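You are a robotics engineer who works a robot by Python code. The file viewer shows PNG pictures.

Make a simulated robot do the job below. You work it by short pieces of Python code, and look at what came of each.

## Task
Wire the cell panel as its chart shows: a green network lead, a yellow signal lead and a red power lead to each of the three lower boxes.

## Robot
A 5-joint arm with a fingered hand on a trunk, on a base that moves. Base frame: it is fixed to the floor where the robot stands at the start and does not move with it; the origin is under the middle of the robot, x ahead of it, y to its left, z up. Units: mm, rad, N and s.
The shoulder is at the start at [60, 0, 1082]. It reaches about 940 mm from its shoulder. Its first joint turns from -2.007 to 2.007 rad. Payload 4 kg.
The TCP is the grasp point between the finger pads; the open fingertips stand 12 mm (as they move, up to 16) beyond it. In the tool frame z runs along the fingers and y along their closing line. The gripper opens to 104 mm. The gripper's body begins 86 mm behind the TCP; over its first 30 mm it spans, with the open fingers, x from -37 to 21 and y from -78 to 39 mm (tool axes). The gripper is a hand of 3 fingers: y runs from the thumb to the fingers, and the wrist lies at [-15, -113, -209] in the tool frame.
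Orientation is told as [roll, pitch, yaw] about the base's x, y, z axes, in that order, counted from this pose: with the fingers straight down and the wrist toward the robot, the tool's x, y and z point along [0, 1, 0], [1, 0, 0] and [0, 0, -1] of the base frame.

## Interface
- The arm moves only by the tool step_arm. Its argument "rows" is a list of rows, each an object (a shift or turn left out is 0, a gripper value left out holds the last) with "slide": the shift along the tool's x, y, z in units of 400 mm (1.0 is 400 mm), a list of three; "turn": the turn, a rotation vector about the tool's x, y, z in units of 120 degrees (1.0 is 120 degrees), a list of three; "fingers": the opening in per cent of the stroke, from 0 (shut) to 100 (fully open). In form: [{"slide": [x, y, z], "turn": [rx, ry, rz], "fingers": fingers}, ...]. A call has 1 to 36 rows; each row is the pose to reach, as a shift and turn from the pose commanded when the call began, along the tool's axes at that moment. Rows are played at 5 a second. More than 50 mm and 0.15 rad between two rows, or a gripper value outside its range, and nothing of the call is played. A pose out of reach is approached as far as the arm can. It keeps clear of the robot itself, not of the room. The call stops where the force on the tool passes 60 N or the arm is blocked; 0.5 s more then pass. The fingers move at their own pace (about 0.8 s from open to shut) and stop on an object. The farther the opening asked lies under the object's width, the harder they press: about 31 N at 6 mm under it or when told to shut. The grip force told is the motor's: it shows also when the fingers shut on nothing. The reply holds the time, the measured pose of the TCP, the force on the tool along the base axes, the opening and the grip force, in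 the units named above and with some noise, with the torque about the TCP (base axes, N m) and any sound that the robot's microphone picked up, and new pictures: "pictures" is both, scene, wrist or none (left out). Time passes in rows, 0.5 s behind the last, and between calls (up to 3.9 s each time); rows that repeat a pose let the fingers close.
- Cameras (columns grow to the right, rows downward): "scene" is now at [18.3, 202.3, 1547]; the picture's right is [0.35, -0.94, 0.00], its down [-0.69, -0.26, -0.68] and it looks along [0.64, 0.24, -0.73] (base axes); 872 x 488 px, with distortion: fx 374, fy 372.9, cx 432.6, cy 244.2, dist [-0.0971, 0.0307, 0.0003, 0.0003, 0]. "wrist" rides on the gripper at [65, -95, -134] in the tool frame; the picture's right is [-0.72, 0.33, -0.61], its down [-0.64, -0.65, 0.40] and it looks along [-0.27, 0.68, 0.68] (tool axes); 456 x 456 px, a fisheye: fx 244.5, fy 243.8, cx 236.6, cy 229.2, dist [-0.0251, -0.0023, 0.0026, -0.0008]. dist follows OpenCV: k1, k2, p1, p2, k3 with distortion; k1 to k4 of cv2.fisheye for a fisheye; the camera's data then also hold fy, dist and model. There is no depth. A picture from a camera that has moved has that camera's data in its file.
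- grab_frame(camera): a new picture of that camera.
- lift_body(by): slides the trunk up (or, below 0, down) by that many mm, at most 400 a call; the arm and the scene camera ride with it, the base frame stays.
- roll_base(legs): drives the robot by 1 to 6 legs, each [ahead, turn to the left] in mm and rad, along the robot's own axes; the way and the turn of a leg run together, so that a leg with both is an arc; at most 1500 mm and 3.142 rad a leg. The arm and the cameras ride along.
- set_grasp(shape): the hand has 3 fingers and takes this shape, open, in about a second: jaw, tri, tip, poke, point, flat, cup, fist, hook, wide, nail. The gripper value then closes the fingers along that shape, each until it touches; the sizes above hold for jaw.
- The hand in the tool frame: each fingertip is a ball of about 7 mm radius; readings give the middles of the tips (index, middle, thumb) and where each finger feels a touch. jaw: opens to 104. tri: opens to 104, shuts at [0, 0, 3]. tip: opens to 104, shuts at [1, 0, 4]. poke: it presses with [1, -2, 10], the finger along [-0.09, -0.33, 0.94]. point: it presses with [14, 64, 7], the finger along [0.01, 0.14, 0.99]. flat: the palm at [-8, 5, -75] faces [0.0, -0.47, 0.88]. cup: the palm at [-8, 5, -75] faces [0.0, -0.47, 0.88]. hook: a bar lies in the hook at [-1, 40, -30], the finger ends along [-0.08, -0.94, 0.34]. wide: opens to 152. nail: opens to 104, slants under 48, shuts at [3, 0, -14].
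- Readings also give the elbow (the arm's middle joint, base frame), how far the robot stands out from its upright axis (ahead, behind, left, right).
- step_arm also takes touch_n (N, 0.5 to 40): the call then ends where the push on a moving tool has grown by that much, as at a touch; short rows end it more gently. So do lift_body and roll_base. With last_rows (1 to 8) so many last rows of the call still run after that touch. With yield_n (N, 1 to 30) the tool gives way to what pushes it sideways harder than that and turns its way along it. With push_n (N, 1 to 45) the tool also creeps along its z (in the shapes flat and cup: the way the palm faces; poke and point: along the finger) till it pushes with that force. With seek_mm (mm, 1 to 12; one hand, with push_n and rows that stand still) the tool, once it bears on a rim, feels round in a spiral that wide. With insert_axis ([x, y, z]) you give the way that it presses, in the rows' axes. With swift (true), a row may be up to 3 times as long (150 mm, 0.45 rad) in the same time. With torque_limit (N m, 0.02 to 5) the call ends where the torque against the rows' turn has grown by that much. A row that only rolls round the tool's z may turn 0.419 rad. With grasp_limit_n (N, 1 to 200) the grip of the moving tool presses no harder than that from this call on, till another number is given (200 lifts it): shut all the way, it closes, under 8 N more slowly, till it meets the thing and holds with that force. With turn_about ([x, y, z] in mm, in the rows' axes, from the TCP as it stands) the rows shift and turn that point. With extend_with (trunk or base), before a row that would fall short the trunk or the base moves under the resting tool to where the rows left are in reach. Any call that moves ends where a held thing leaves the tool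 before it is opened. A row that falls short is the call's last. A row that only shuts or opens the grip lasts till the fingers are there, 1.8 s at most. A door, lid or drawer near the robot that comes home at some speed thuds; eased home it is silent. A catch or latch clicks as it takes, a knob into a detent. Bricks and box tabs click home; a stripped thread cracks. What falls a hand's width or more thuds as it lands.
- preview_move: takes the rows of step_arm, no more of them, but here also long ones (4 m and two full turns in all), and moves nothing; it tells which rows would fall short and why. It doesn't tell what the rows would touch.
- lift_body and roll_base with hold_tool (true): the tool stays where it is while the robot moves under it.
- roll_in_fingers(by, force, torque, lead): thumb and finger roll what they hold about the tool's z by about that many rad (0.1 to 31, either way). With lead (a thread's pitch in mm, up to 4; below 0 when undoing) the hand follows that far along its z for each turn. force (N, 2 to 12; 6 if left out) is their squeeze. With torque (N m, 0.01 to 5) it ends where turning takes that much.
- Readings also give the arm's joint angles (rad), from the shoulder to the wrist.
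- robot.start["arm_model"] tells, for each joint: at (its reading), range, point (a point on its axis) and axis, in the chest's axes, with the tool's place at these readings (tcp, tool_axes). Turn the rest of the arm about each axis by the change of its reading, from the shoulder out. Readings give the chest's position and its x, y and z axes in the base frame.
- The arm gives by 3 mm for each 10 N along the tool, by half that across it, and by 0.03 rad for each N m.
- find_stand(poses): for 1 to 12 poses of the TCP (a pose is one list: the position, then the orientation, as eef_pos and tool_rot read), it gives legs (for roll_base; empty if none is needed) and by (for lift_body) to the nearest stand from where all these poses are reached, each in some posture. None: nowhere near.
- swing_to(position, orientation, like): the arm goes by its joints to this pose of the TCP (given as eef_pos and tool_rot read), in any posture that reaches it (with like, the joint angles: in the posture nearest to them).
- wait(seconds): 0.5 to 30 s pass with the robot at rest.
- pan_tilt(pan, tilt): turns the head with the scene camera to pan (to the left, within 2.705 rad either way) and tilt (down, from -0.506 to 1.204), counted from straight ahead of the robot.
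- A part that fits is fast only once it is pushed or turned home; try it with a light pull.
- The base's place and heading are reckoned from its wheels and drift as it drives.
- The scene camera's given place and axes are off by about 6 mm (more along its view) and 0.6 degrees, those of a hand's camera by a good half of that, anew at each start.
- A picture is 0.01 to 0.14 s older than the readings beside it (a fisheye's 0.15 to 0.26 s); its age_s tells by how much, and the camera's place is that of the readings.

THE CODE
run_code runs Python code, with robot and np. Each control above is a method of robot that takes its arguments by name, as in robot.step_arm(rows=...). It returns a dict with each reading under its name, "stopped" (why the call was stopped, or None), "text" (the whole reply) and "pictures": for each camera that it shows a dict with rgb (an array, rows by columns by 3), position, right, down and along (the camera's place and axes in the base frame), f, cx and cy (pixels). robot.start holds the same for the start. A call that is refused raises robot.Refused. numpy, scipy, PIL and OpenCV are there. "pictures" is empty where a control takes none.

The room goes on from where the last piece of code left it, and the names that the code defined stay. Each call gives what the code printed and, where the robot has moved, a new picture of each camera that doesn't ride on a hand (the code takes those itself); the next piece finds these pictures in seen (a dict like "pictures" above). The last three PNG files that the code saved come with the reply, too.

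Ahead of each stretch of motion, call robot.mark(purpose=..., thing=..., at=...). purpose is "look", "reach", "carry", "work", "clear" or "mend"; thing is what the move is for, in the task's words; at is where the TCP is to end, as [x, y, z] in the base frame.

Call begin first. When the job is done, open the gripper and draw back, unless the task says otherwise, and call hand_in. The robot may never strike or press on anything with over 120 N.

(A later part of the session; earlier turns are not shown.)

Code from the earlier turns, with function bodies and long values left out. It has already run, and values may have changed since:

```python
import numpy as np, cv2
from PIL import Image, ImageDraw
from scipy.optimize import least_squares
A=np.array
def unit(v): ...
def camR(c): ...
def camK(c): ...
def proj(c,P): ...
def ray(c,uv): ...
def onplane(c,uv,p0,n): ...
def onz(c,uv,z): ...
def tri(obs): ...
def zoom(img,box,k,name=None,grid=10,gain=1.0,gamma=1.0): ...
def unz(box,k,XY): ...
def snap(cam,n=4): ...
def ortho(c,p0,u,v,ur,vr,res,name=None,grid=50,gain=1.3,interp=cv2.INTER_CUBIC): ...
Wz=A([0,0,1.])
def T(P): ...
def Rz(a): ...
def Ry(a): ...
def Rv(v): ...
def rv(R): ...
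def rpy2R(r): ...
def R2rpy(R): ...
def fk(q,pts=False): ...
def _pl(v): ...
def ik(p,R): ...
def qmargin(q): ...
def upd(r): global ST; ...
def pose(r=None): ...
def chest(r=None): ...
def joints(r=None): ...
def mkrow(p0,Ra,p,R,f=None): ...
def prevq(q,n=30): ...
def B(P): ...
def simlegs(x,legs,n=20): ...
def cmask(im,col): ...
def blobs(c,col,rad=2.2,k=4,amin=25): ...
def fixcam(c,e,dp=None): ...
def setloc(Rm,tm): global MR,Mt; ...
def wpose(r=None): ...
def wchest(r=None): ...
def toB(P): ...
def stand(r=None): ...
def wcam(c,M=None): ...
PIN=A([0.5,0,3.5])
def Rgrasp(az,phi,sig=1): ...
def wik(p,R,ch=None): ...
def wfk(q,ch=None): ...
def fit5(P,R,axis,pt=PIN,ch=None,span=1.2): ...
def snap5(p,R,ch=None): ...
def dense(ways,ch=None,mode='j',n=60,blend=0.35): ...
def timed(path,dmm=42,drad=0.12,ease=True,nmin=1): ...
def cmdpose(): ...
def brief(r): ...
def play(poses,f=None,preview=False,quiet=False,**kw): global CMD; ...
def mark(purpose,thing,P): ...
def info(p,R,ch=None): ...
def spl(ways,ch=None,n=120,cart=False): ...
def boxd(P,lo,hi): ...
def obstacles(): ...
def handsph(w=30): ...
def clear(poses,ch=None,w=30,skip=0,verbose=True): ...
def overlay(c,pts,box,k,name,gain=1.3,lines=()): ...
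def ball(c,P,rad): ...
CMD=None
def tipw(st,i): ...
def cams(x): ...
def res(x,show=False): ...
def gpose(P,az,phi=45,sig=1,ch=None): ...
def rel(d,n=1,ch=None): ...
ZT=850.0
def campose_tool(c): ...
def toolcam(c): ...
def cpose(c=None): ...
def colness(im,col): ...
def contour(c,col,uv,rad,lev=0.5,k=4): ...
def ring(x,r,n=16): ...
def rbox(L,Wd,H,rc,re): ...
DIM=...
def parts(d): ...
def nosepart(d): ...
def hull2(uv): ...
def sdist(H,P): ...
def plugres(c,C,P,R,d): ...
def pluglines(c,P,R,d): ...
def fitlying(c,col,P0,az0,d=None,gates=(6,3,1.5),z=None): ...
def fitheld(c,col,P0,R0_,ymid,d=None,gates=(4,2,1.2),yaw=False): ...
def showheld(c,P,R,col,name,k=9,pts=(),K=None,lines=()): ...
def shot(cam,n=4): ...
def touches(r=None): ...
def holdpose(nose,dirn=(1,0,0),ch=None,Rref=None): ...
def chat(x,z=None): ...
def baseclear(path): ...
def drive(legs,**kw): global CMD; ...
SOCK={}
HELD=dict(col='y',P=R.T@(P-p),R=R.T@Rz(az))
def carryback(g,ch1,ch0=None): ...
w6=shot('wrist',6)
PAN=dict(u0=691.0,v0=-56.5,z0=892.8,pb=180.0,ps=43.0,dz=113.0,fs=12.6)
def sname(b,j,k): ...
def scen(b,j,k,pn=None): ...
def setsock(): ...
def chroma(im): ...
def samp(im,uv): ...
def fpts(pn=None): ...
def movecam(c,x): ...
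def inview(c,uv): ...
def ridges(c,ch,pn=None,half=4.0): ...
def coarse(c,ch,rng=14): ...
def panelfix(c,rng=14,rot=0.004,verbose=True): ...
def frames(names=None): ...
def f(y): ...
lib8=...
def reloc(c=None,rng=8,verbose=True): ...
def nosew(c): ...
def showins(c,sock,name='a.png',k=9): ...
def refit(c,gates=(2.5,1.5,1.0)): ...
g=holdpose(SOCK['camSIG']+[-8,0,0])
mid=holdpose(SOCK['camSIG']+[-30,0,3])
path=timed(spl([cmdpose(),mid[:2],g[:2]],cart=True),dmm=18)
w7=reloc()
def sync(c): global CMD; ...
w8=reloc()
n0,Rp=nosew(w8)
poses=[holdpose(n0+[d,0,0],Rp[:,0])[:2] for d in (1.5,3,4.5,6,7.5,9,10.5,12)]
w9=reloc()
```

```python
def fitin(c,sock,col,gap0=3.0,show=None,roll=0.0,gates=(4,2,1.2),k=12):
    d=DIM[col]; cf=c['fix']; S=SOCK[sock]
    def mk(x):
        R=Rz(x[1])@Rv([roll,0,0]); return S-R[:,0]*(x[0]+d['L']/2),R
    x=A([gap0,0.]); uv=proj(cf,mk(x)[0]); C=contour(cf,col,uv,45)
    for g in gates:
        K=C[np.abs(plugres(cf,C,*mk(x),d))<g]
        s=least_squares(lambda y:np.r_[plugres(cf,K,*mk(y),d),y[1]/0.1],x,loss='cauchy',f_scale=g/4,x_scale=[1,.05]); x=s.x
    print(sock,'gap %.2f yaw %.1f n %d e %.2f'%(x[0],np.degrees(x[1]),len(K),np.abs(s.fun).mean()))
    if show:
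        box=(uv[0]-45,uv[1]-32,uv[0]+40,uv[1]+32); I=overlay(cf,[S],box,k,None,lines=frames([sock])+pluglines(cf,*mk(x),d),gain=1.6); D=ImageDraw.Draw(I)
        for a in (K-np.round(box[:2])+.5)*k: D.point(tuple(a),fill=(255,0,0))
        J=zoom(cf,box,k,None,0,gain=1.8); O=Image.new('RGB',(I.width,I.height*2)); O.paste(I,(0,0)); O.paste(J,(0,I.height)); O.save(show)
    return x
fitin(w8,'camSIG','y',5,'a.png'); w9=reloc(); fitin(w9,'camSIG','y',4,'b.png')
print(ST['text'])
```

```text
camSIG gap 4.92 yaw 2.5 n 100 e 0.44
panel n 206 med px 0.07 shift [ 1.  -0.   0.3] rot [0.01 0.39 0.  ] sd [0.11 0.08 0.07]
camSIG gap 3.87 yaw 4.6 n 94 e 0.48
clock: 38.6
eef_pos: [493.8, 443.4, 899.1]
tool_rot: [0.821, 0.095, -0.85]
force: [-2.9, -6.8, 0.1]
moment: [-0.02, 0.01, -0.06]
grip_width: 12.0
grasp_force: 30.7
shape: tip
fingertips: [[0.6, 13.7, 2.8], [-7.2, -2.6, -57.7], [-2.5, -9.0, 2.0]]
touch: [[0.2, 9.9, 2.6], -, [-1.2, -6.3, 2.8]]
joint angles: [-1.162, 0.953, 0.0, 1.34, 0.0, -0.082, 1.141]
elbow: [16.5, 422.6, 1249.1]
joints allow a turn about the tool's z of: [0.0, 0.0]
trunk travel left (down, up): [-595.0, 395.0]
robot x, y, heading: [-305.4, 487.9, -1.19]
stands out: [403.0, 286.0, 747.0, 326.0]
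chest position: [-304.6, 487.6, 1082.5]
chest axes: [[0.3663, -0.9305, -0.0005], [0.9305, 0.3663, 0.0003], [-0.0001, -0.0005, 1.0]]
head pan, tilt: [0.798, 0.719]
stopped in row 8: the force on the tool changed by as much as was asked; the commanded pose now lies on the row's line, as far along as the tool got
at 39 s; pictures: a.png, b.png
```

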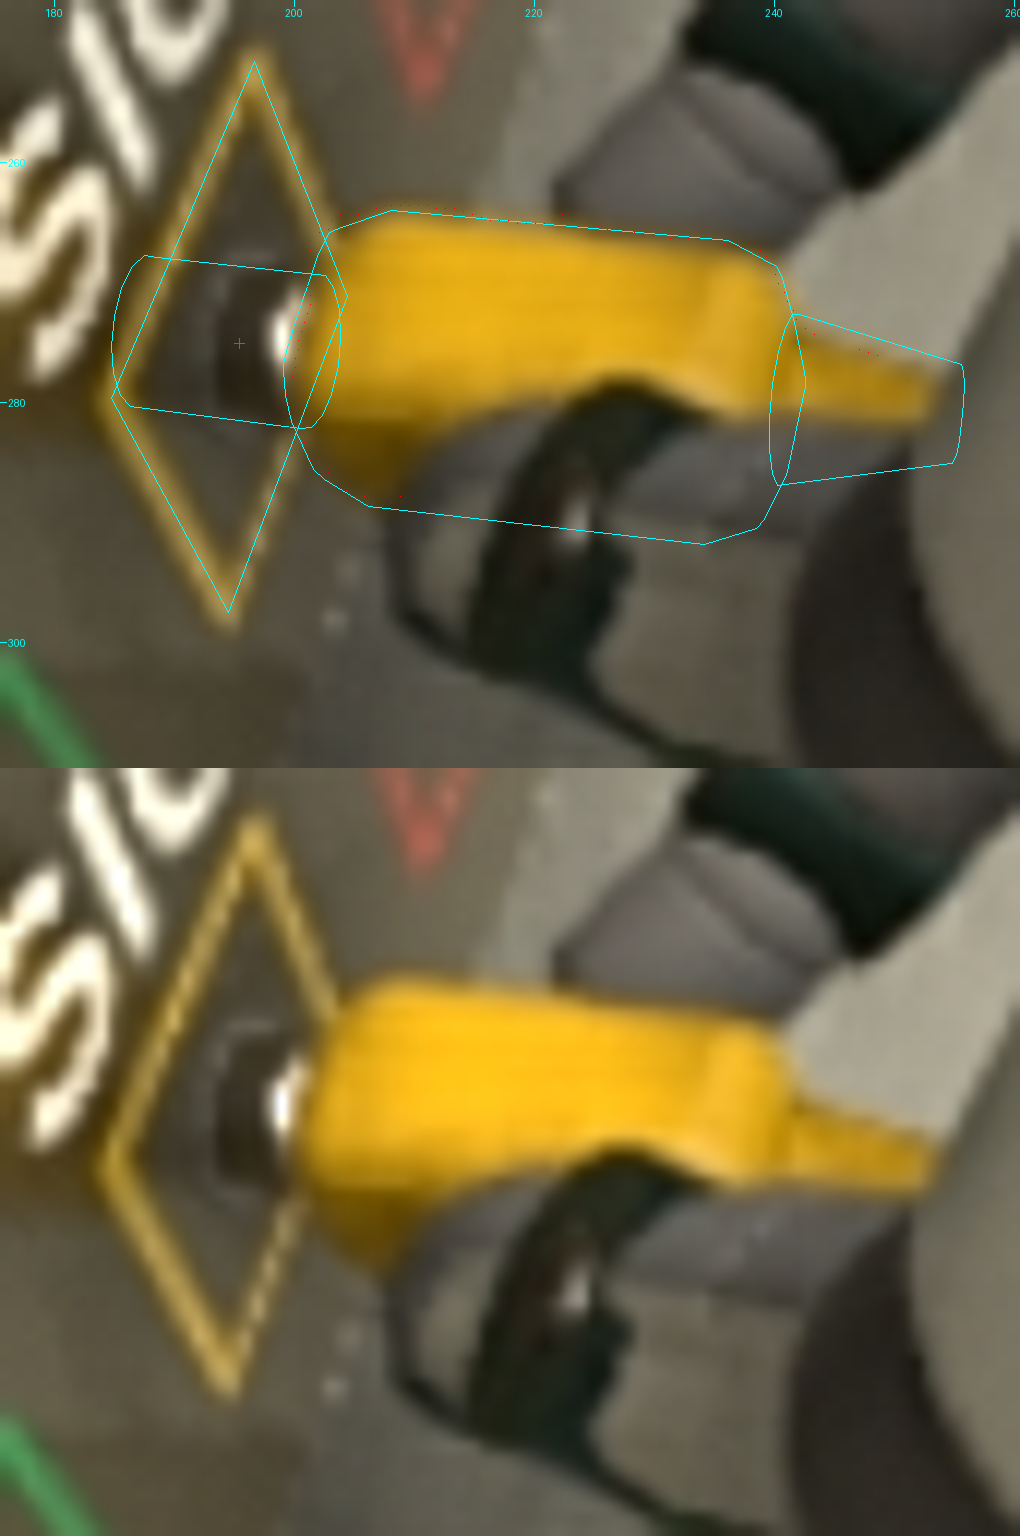

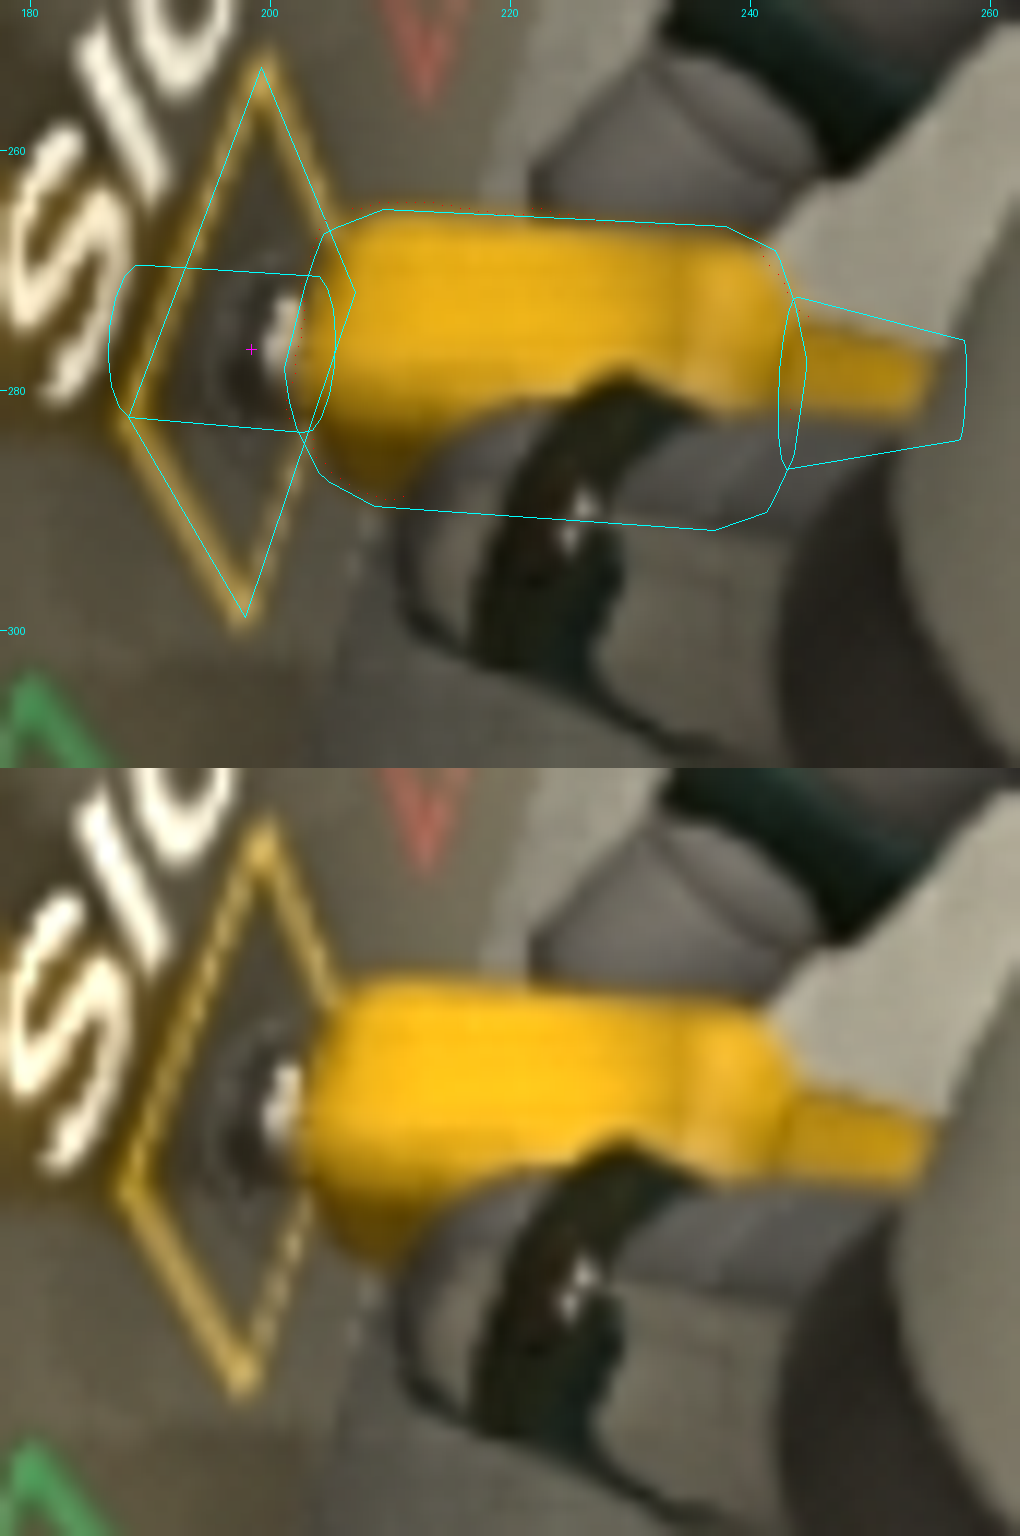

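```python
def adopt(c,sock,x):
    d=DIM[HELD['col']]; p,R=c['tool']; _,Rp=nosew(c); roll=np.arctan2(Rp[2,1],Rp[2,2])
    Rw=Rz(x[1])@Rv([roll,0,0]); Pw=SOCK[sock]-Rw[:,0]*(x[0]+d['L']/2)
    HELD['P']=R.T@(Pw-p); HELD['R']=R.T@Rw
HELD0=dict(HELD)
xg=fitin(w9,'camSIG','y',4); adopt(w9,'camSIG',xg); print(HELD)
sync(w9); d0=DIM['y']['nl']-xg[0]
poses=[holdpose(SOCK['camSIG']+[d0+d,0,0],Rz(np.radians(a))[:,0])[:2] for d,a in ((0,2.5),(0,0),(1.5,-.5),(3,-1),(4.5,-1.5),(6,-1.5),(7.5,-1.5),(9,-1.5),(10.5,-1.5))]
r=play(poses,touch_n=14)
w10=reloc(); fitin(w10,'camSIG','y',2,'a.png')
```

```text
camSIG gap 3.87 yaw 4.6 n 94 e 0.48
{'col': 'y', 'P': array([-0.028,  2.567,  5.939]), 'R': array([[ 0.663, -0.12 ,  0.739],
       [-0.177, -0.984, -0.001],
       [ 0.727, -0.13 , -0.674]])}
t 40.7 pinch [676.5 -55.1 898. ] F [-15.8  -0.6  -3.1] M [-0.01  0.04 -0.11] w 12.2 g 30.8 tips [[0.6, 13.7, 2.8], [-8.6, -2.6, -58.2], [-3.4, -9.7, 1.5]] stop None
    touch: [[0.2, 10.5, 3.3], -, [-2.3, -4.4, 0.4]]
    joints allow a turn about the tool's z of: [0.0, 0.0]
    heard: snap
    err to aim [-5.2 -1.4  1.3] [-0.11 -0.09 -0.14]
panel n 181 med px 0.08 shift [ 1.3 -0.4  1. ] rot [-0.17  0.06  0.12] sd [0.08 0.07 0.07]
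camSIG gap -0.92 yaw 3.6 n 90 e 0.44
at 41 s; pictures: scene, a.png
```

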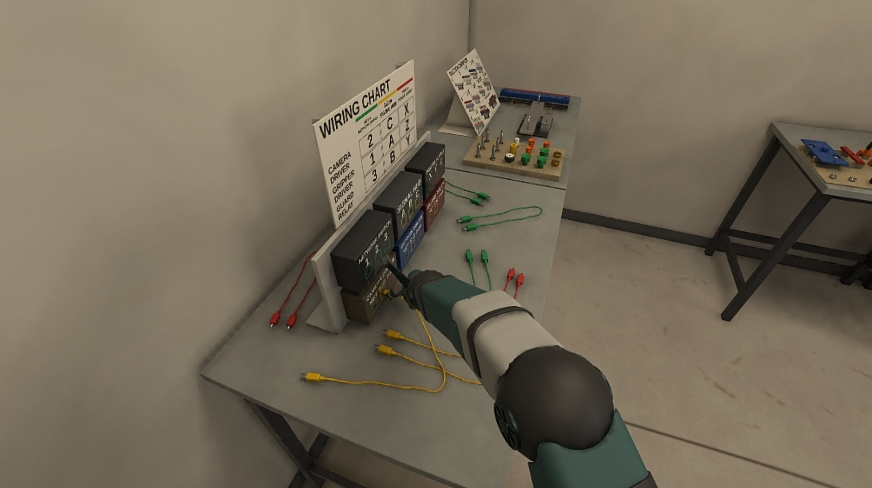

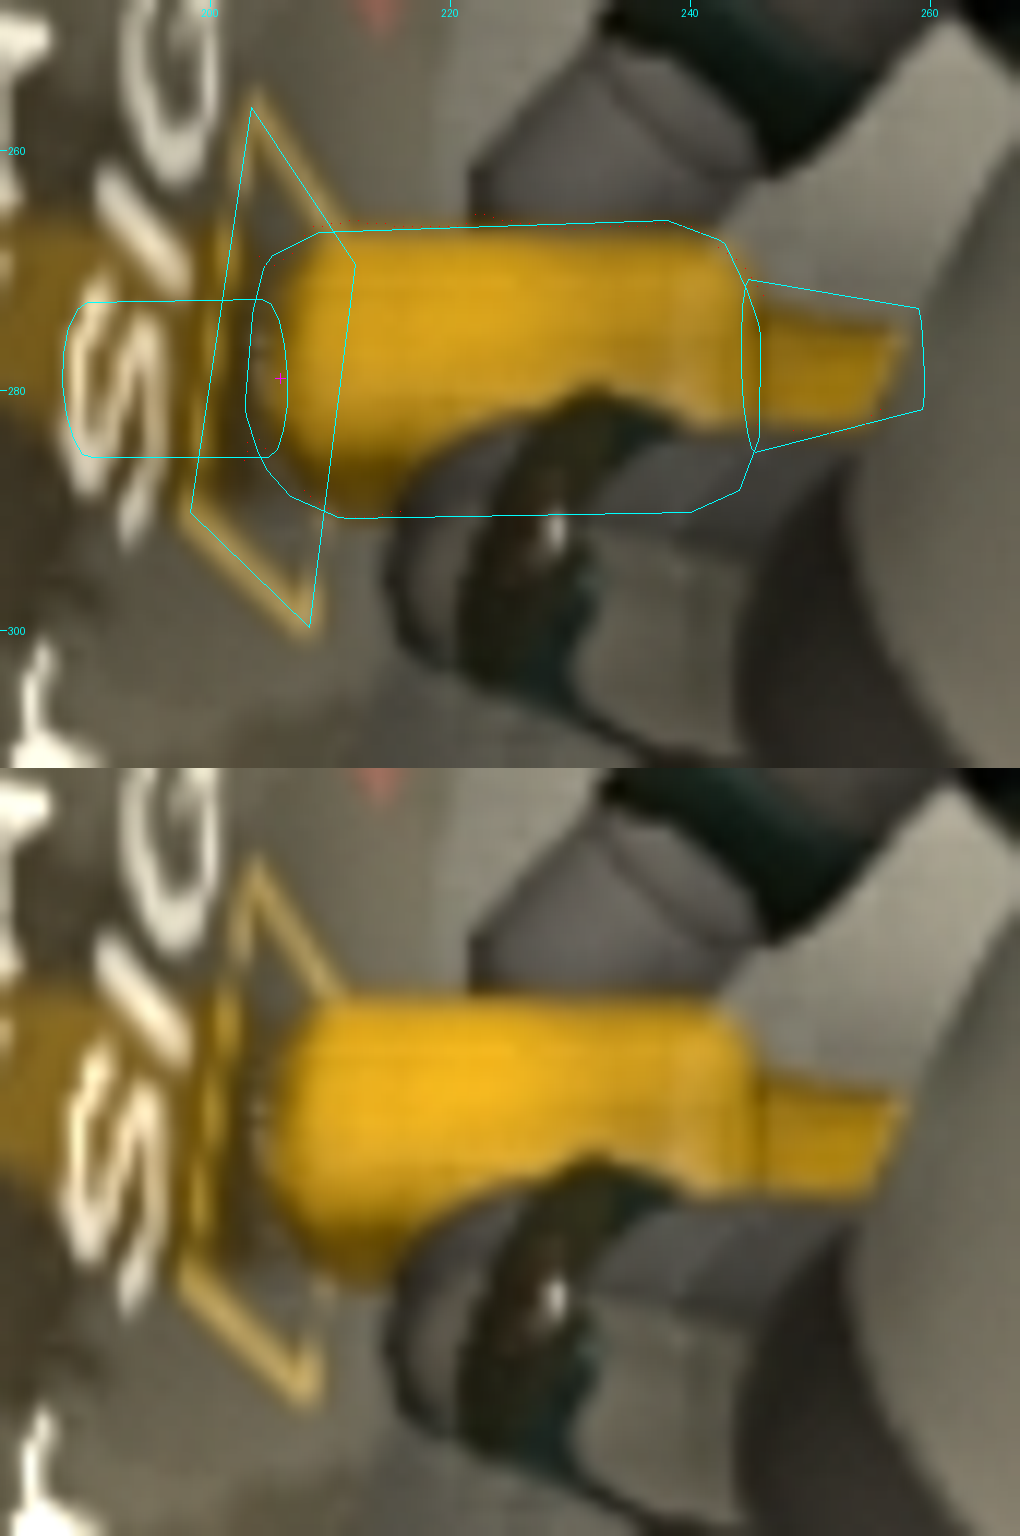

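```python
print(clear([w10['tool']],w=17))
p,R=cmdpose()
r=play([snap5(p+[-d,0,0],R) for d in (3,6,7.5,7.5,7.5)])
w11=reloc(); fitin(w11,'camSIG','y',0.5,'a.png')
```

```text
clear {'table': (35.5, 0, 0), 'boxes': (-0.5, 0, 1), 'plate': (57.5, 0, 1)} qmargin 0.79 reach 0.879
({'table': (35.5, 0, 0), 'boxes': (-0.5, 0, 1), 'plate': (57.5, 0, 1), 'chart': (64.5, 0, 1), 'foot': (71.9, 0, 1), 'wall': (298.5, 0, 1), 'board': (661.2, 0, 13), 'sign': (913.7, 0, 4)}, np.float64(0.7903420603106754), np.float64(0.8789835356654853))
t 42.0 pinch [676.8 -55.6 897.6] F [-2.8 -0.8 -2. ] M [-0.03 -0.04 -0.01] w 11.9 g 31.6 tips [[0.6, 13.7, 2.8], [-8.6, -2.6, -58.2], [-3.1, -9.5, 1.7]] stop None
    mean force: [-1.96, -3.32, -1.17]
    touch: [[-0.6, 10.9, 2.7], -, [-1.3, -6.5, 2.1]]
    joints allow a turn about the tool's z of: [0.0, 0.0]
    err to aim [ 6.5  0.3 -1.5] [ 0.1  -0.09  0.09]
panel n 180 med px 0.08 shift [ 0.4 -0.4 -0.5] rot [-0.02  0.25 -0.02] sd [0.08 0.07 0.07]
camSIG gap -0.61 yaw 2.5 n 119 e 0.48
at 42 s; pictures: scene, a.png
```

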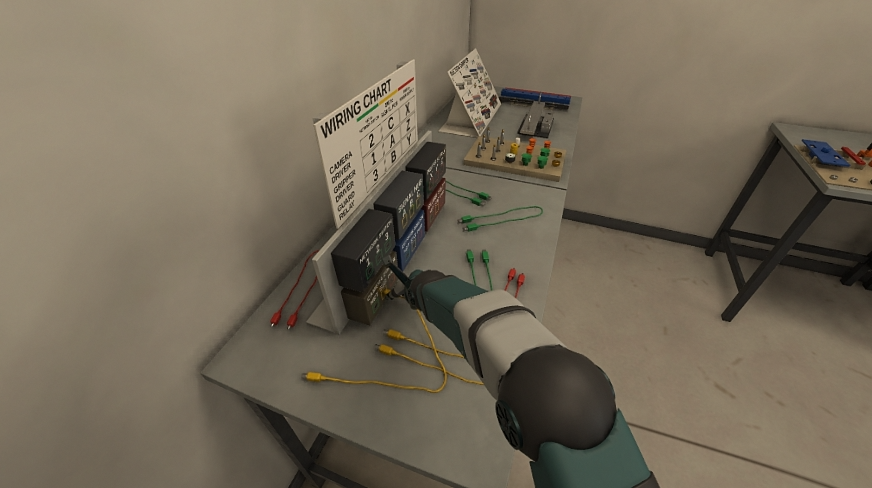

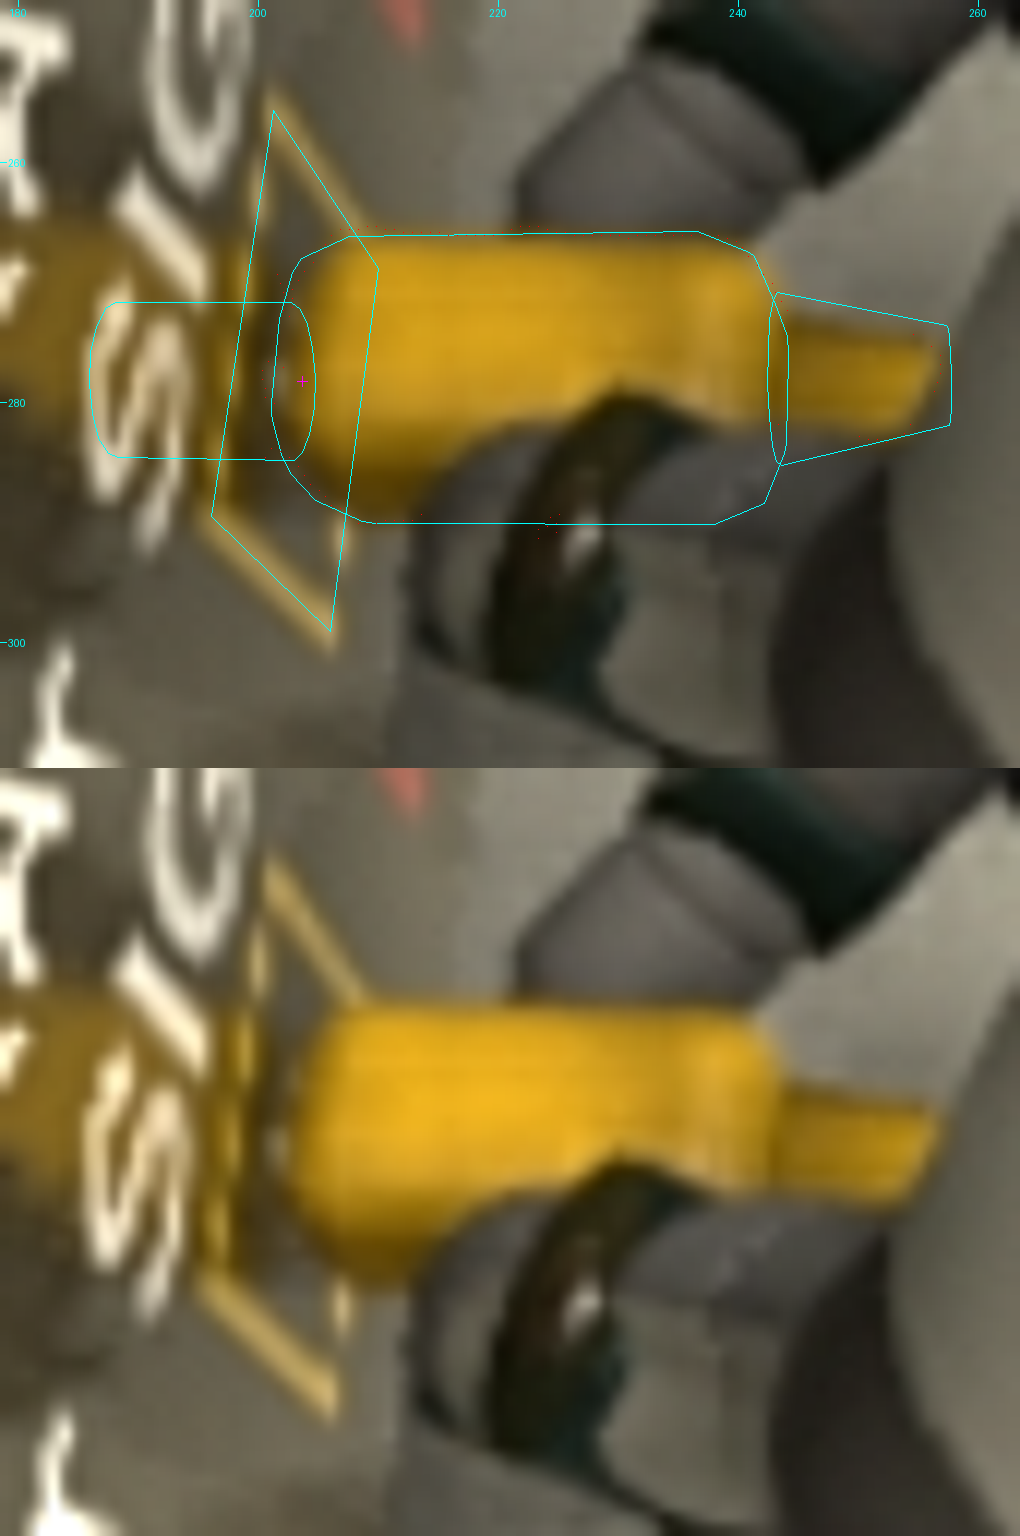

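```python
CMD=None; p,R=cmdpose()
r=play([snap5(p+[-d,0.8*d/3.5,0],R) for d in (2,3.5,3.5,3.5)])
w12=reloc(); fitin(w12,'camSIG','y',0.5,'a.png')
```

```text
t 42.9 pinch [674.  -56.1 895.9] F [ 1.2  0.  -2. ] M [-0.02 -0.05  0.06] w 11.9 g 31.0 tips [[-0.8, 14.1, 2.2], [-8.6, -2.6, -58.2], [-0.8, -10.0, 2.2]] stop None
    mean force: [0.76, 1.65, -2.0]
    touch: [[0.6, 9.7, 2.4], -, [0.0, -6.1, 1.5]]
    joints allow a turn about the tool's z of: [0.0, 0.0]
    err to aim [ 1.1 -0.9 -1. ] [-0.22  0.04  0.12]
panel n 183 med px 0.07 shift [ 0.7  1.2 -1.3] rot [0.02 0.24 0.07] sd [0.08 0.07 0.07]
camSIG gap -1.44 yaw -1.8 n 108 e 0.41
at 43 s; pictures: scene, a.png
```

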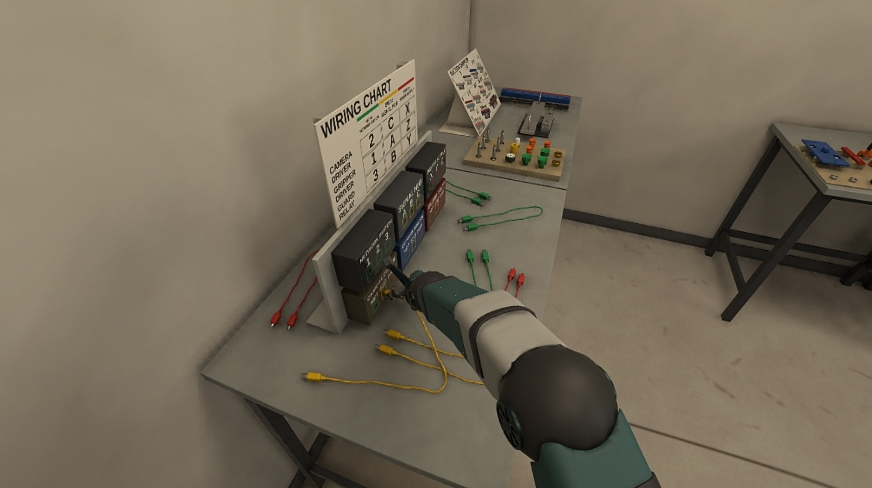

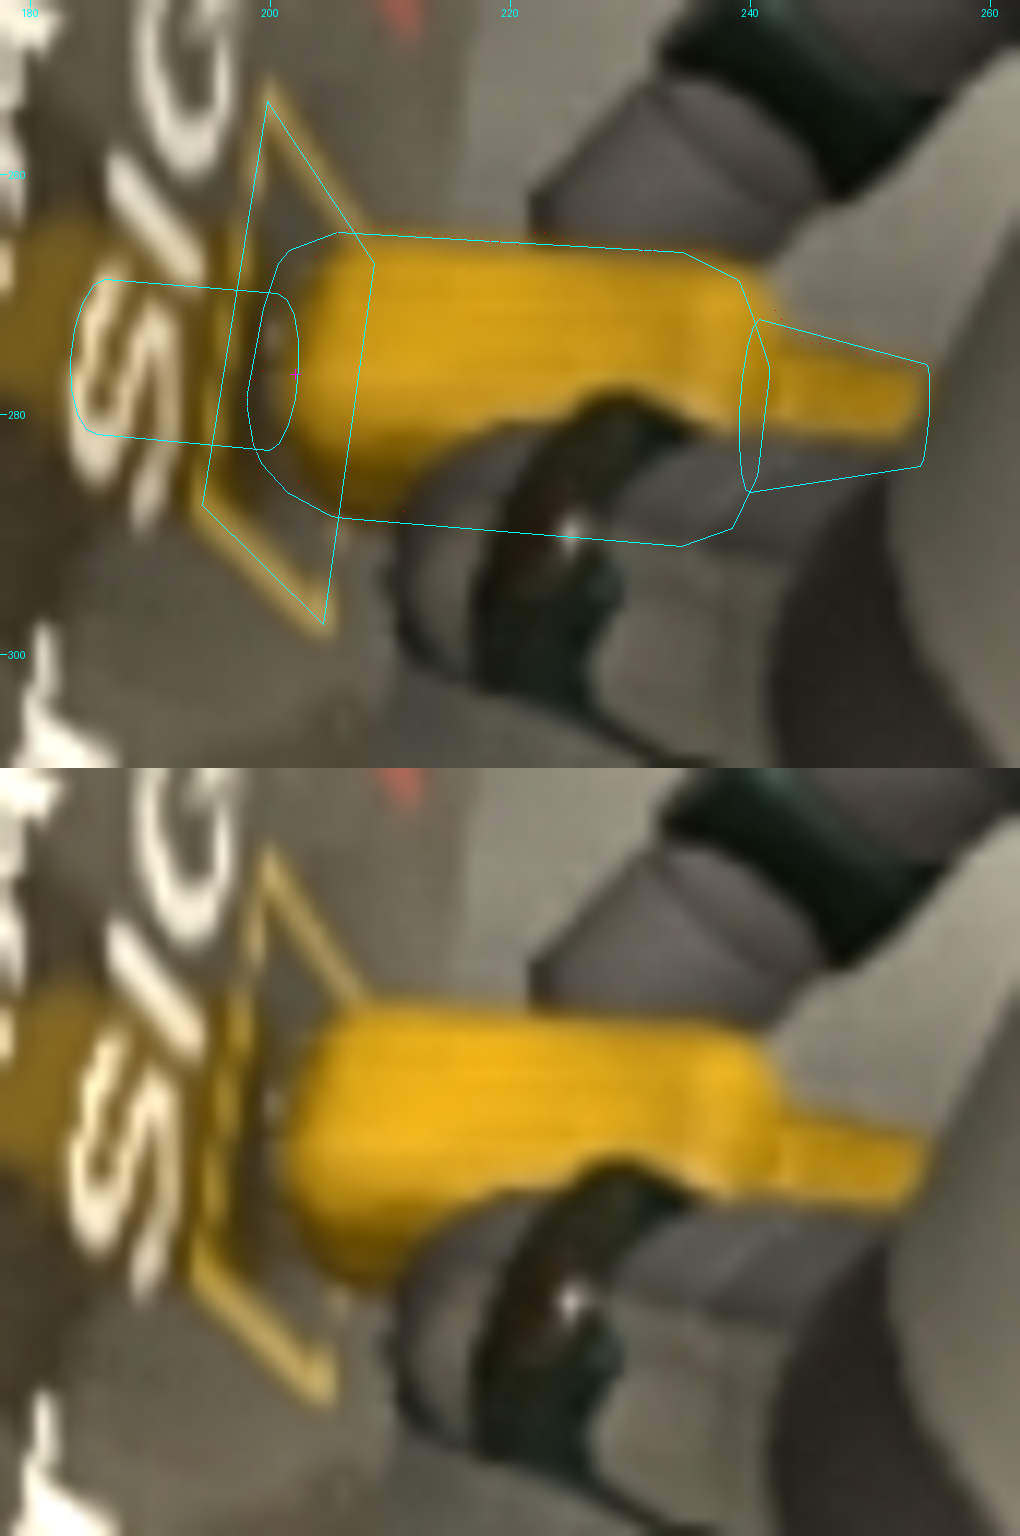

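```python
CMD=None; p,R=cmdpose()
r=play([snap5(p+[-d,0,0.3*d],R) for d in (1.2,2.2,2.2,2.2)])
w13=reloc(); fitin(w13,'camSIG','y',0.5,'a.png')
```

```text
t 43.8 pinch [672.2 -53.1 894.1] F [ 5.8 -1.4 -2.4] M [-0.04 -0.05  0.06] w 11.9 g 31.2 tips [[-0.8, 14.1, 2.2], [-8.6, -2.6, -58.2], [0.3, -10.2, 2.3]] stop None
    mean force: [4.18, 3.02, -2.41]
    touch: [[0.0, 9.9, 3.0], -, [1.0, -6.5, 1.8]]
    joints allow a turn about the tool's z of: [0.0, 0.0]
    err to aim [ 0.3  1.8 -1.1] [ 0.02 -0.03  0.03]
panel n 188 med px 0.08 shift [ 1.9 -1.4  2.4] rot [ 0.02  0.21 -0.03] sd [0.08 0.07 0.06]
camSIG gap 0.58 yaw -3.7 n 106 e 0.41
at 44 s; pictures: scene, a.png
```

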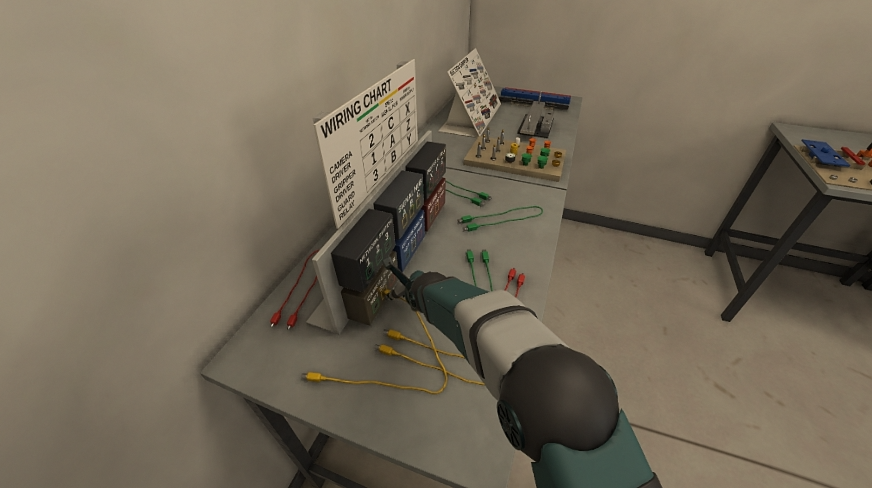

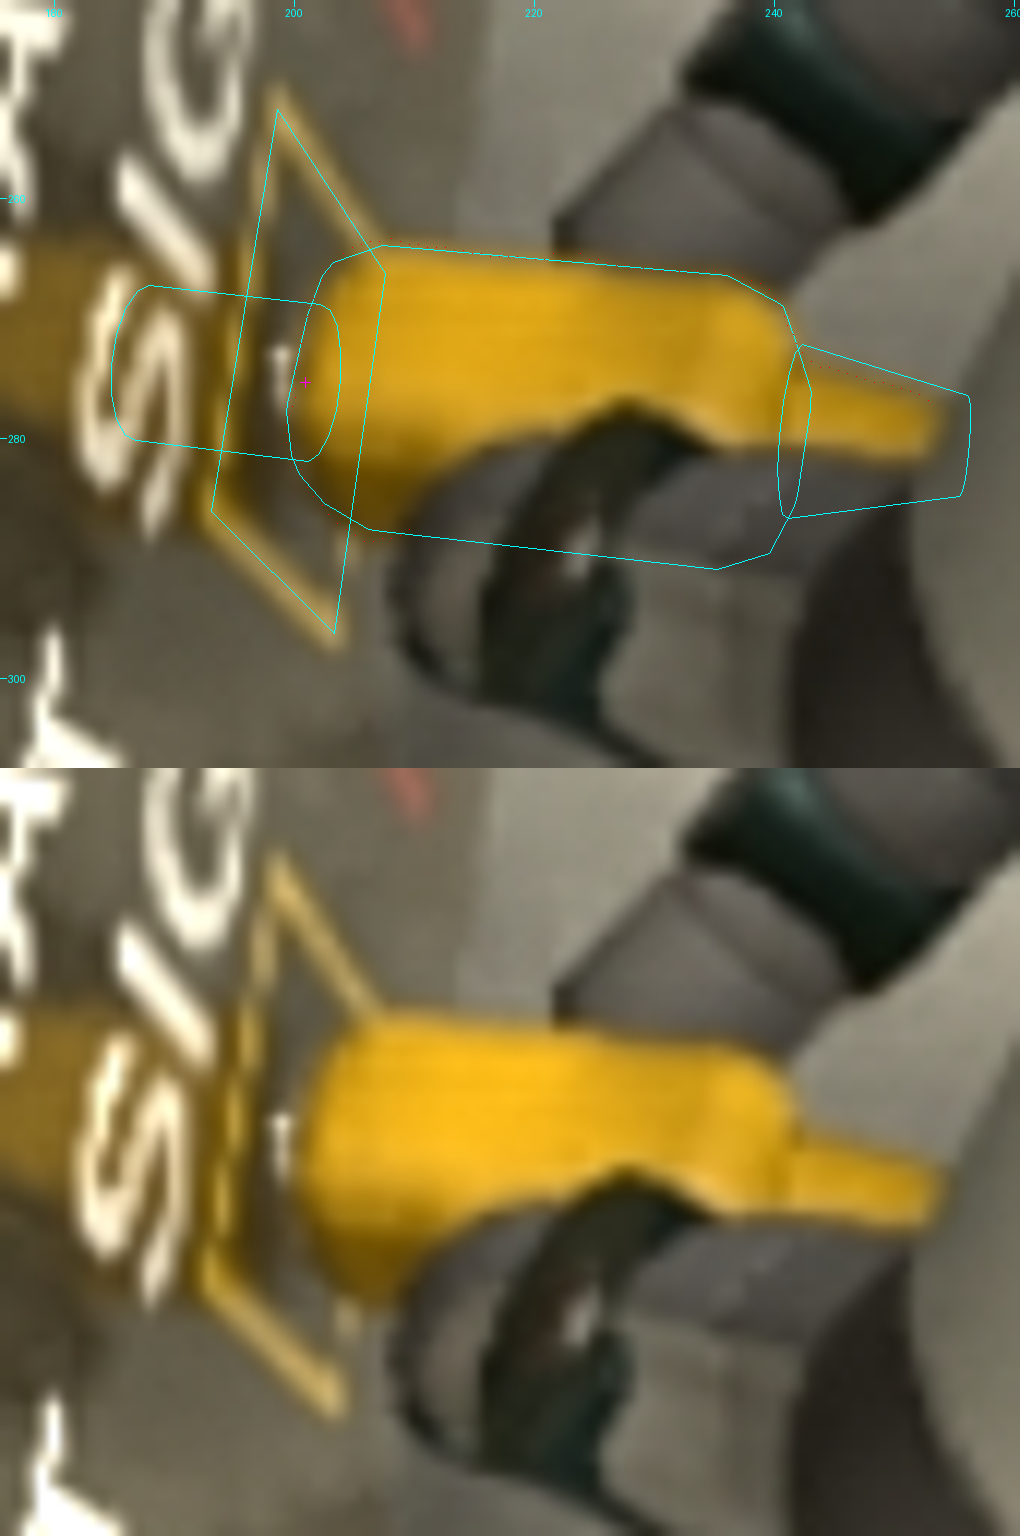

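```python
DONE=['camSIG']
for c_ in (w6,w7):
    for P0 in ((631,23),(631,65),(611,-84),(611,-126)):
        try:
            P,az,K,e=fitlying(c_['fix'],'y',P0,0); print(P0,P.round(1),'az %.1f n %d e %.2f'%(np.degrees(az),len(K),e))
        except Exception as ex: print(P0,ex)
s7=shot('scene')
def topview(c,name='a.png',box=((280,-740),(1000,300)),res=0.75,z=None):
    return ortho(c.get('fix') or wcam(c,c['M']),[0,0,ZT+4 if z is None else z],[0,1,0],[1,0,0],box[0],box[1],res,name,50,gain=1.5)
topview(s7); topview(w6,'b.png',((120,-200),(700,450)),0.3,z=ZT+8)
```

```text
(631, 23) [631.3  22.9 858.2] az -0.1 n 148 e 0.23
(631, 65) [631.3  65.1 858.2] az -0.6 n 154 e 0.33
(611, -84) [615.3 -90.7 858.2] az 35.2 n 70 e 0.50
(611, -126) [ 607.2 -120.4  858.2] az 8.1 n 89 e 0.52
(631, 23) [631.3  22.7 858.2] az -0.2 n 179 e 0.27
(631, 65) [631.5  65.1 858.2] az 1.1 n 98 e 0.23
code23:8: RuntimeWarning: Mean of empty slice.
  return A([x[0],x[1],z]),x[2],K,np.abs(s.fun).mean()
numpy/_core/_methods.py:144: RuntimeWarning: invalid value encountered in scalar divide
  ret = ret.dtype.type(ret / rcount)
(611, -84) [611.  -84.  858.2] az 0.0 n 0 e nan
(611, -126) [ 611.  -126.   858.2] az 0.0 n 0 e nan
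at 44 s; pictures: a.png, b.png
```

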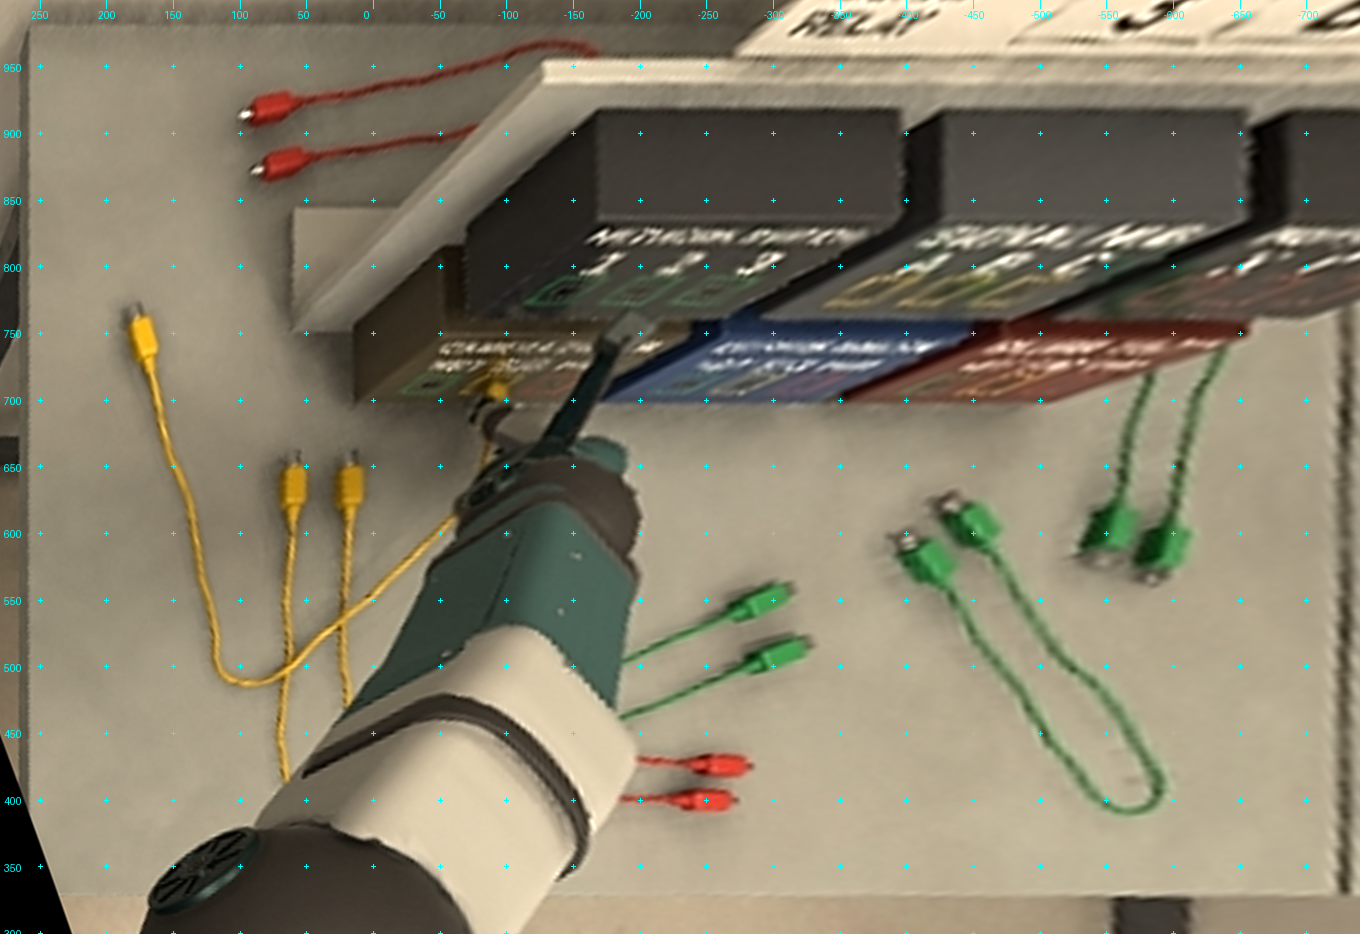

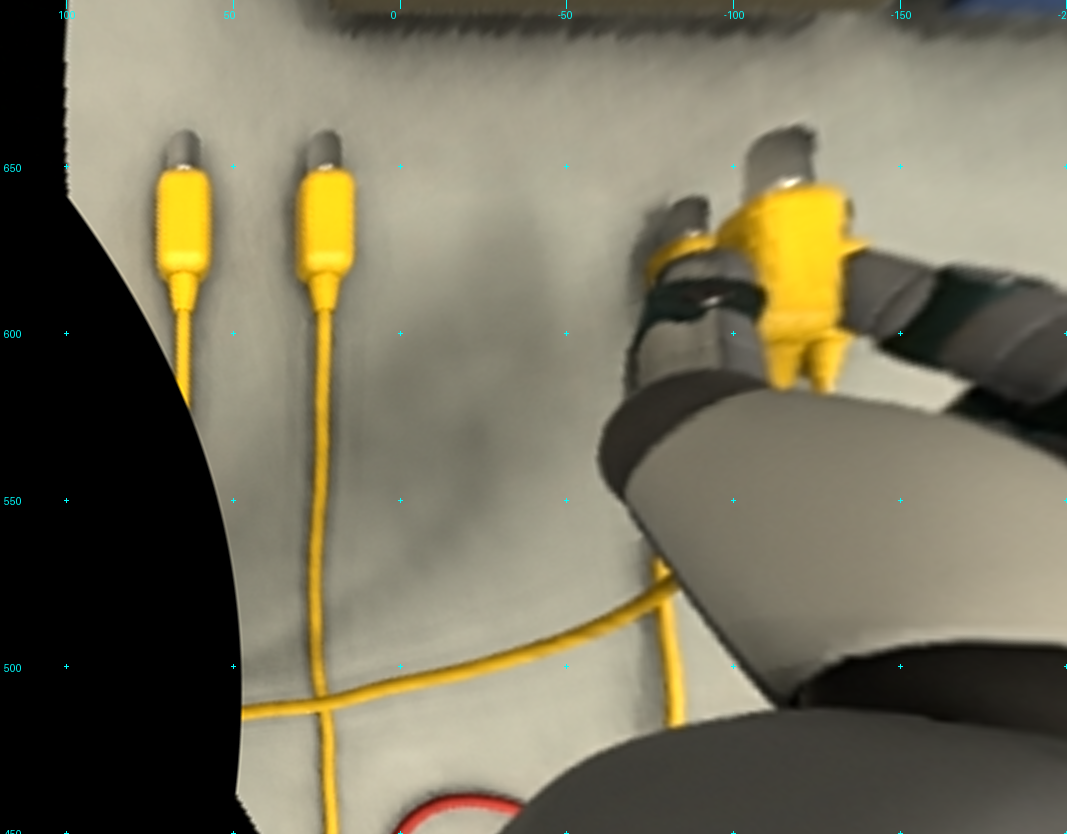

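```python
lib9=r'''
def phiof(R): return np.degrees(np.arccos(-R[2,2]))
def release(f=27,back=45,then=None,ch=None,dmm=30,thing='',go=True,up=0):
    """open, draw back along the fingers, go on through the waypoints in then"""
    global CMD
    p,R=cmdpose(); b=snap5(p-R[:,2]*back+A([0,0,up]),R); b1=snap5(p-R[:,2]*back*.4+A([0,0,up*.4]),R)
    path=timed(spl([(p,R),b1,b]+list(then or []),cart=True),dmm=dmm); clear(path[2:],w=f)
    if not go: return path
    mark('clear',thing,b[0])
    return play([(p,R)]+path,f=f)
def ingrip():
    t=ST['text']; import re
    m=re.search(r'touch: (.*)',t); 
    if not m: return None
    return eval(m.group(1).replace('-,','None,').replace('-]','None]'))
def showgrasp(c,P,az,col,name='a.png'):
    wc=c.get('fix') or wcam(c,c['M']); p,R=c.get('tool') or cpose(c); tips=[p+R@A(t) for t in c['st']['fingertips']]
    overlay(wc,[],(140,200,300,360),7,name,lines=pluglines(wc,P,Rz(az),DIM[col])+[ball(wc,t,7) for t in (tips[0],tips[2])],gain=1.4)
def seeplug(col,P0,az0,c=None,gates=(7,3.5,1.5),panel=False,name='a.png'):
    """fit a plug lying before the hand, all relative to the wrist camera"""
    c=c or shot('wrist')
    if panel: reloc(c)
    else: c['fix']=wcam(c,c['M']); c['tool']=cpose(c)
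    P,az,K,e=fitlying(c['fix'],col,P0,np.radians(az0),gates=gates); p,R=c['tool']
    print('plug',P.round(1),'az %.1f n %d e %.2f'%(np.degrees(az),len(K),e),'pinch rel',(Rz(az).T@(p+R@PIN-P)).round(1),'phi %.1f'%phiof(R))
    showgrasp(c,P,az,col,name); return c,P,az
def grasp(c,P,az,back=3.5,side=1.5,hyaw=0.0,f=0):
    """come down round the plug till the tips touch the table, then shut"""
    sync(c); p,R=c['tool']; Rp=Rz(az); tgt=P+Rp@A([-back,0,0])+R[:,1]*-side; z0=(p+R@PIN)[2]
    Rn=Rz(hyaw)@R; zs=[z0-(z0-ZT-13)*.5,ZT+13]+list(ZT+A([11.5,10,8.5,7,5.5,4,2.5]))
    poses=[]
    for i,z in enumerate(zs):
        t=1 if i else .8; Pn=(p+R@PIN)*(1-t)+tgt*t; Pn[2]=z; Ri=Rz(hyaw*t)@R
        poses.append(fit5(Pn,Ri,Ri[:,1])[:2])
    r=play(poses,touch_n=1.5)
    p,R=cmdpose(); r=play([(p+[0,0,0.3],R)]*2,f=f); return r
def inhand(col,P,az,name='b.png',ymid=None):
    """pose of the plug, just pinched and still flat on the table, in the tool frame"""
    global HELD
    c=shot('wrist'); p,R=cpose(c); c['fix']=wcam(c); c['tool']=(p,R); tc=toolcam(c); d=DIM[col]
    tp=A(ST['fingertips']); ym=(tp[0,1]+tp[2,1])/2+0.7 if ymid is None else ymid
    Rt=R.T@Rz(az); P0=R.T@(P-p); up=R.T@Wz
    P0=P0-Rt[:,1]*(P0[1]-ym)/Rt[1,1]
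    P0=P0+up*((PIN-P0)@up-(10.0-d['H']/2))
    C=contour(tc,col,proj(tc,P0),50)
    def mk(x):
        Rn=Rt@Rz(x[2]); Q=P0+Rt[:,0]*x[0]+up*x[1]; return Q,Rn
    x=np.zeros(3)
    for g in (4,2,1.2):
        K=C[np.abs(plugres(tc,C,*mk(x),d))<g]
        s=least_squares(lambda y:np.r_[plugres(tc,K,*mk(y),d),y[2]/0.03,y[1]/1.0],x,loss='cauchy',f_scale=g/4,x_scale=[1,1,.05]); x=s.x
    Q,Rn=mk(x); HELD=dict(col=col,P=Q,R=Rn)
    print('held: pinch rel',(Rn.T@(PIN-Q)).round(1),'yaw in hand %.1f'%np.degrees(np.arcsin(-Rn[1,0])),'dyaw %.1f'%np.degrees(x[2]),'n',len(K),'e %.2f'%np.abs(s.fun).mean(),'phi %.1f'%phiof(R),'ym %.1f'%ym)
    showheld(c,Q,Rn,col,name,K=K); return c
'''
open('lib9.py','w').write(lib9); exec(lib9)
sync(w13)
Pp=A([631.3,22.8,ZT+8.15]); g=gpose(Pp+[-3.5,0,16],0); print(phiof(g[1]),info(*g))
hi=gpose(Pp+[-22,-8,62],0)
path=release(then=[hi,g],go=False); print(A([p for p,R in path]).round())
p,R=cmdpose()
mark('clear','yellow signal lead',p-R[:,2]*45)
n1=4; r=play([(p,R)]+path,f=27)
c,P,az=seeplug('y',Pp,0)
```

```text
44.083912452979334 q [-1.18  0.8   1.75 -0.37  1.01] err -0.000 reach 0.720 margin 0.77
clear {'table': (17.2, 6, 0), 'boxes': (43.6, 0, 1)} qmargin 0.77 reach 0.828
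[[664. -54. 904.]
 [650. -55. 919.]
 [629. -49. 928.]
 [619. -28. 927.]
 [612.  -7. 926.]
 [607.  13. 923.]
 [613.  21. 904.]
 [621.  23. 885.]
 [625.  23. 876.]]
t 47.8 pinch [627.5  22.9 876.6] F [ 0.1 -0.3 -0.2] M [0.02 0.03 0.02] w 27.3 g 0.0 tips [[0.9, 21.0, 4.3], [-9.0, -4.0, -47.4], [0.2, -22.1, 3.2]] stop None
    joints allow a turn about the tool's z of: [0.0, 0.0]
    err to aim [-0.3  0.1  2.4] [ 0.06 -0.72 -0.25]
plug [633.4  21.3 858.2] az -0.4 n 87 e 0.20 pinch rel [-5.5  1.6 18. ] phi 44.6
at 48 s; pictures: scene, a.png
```

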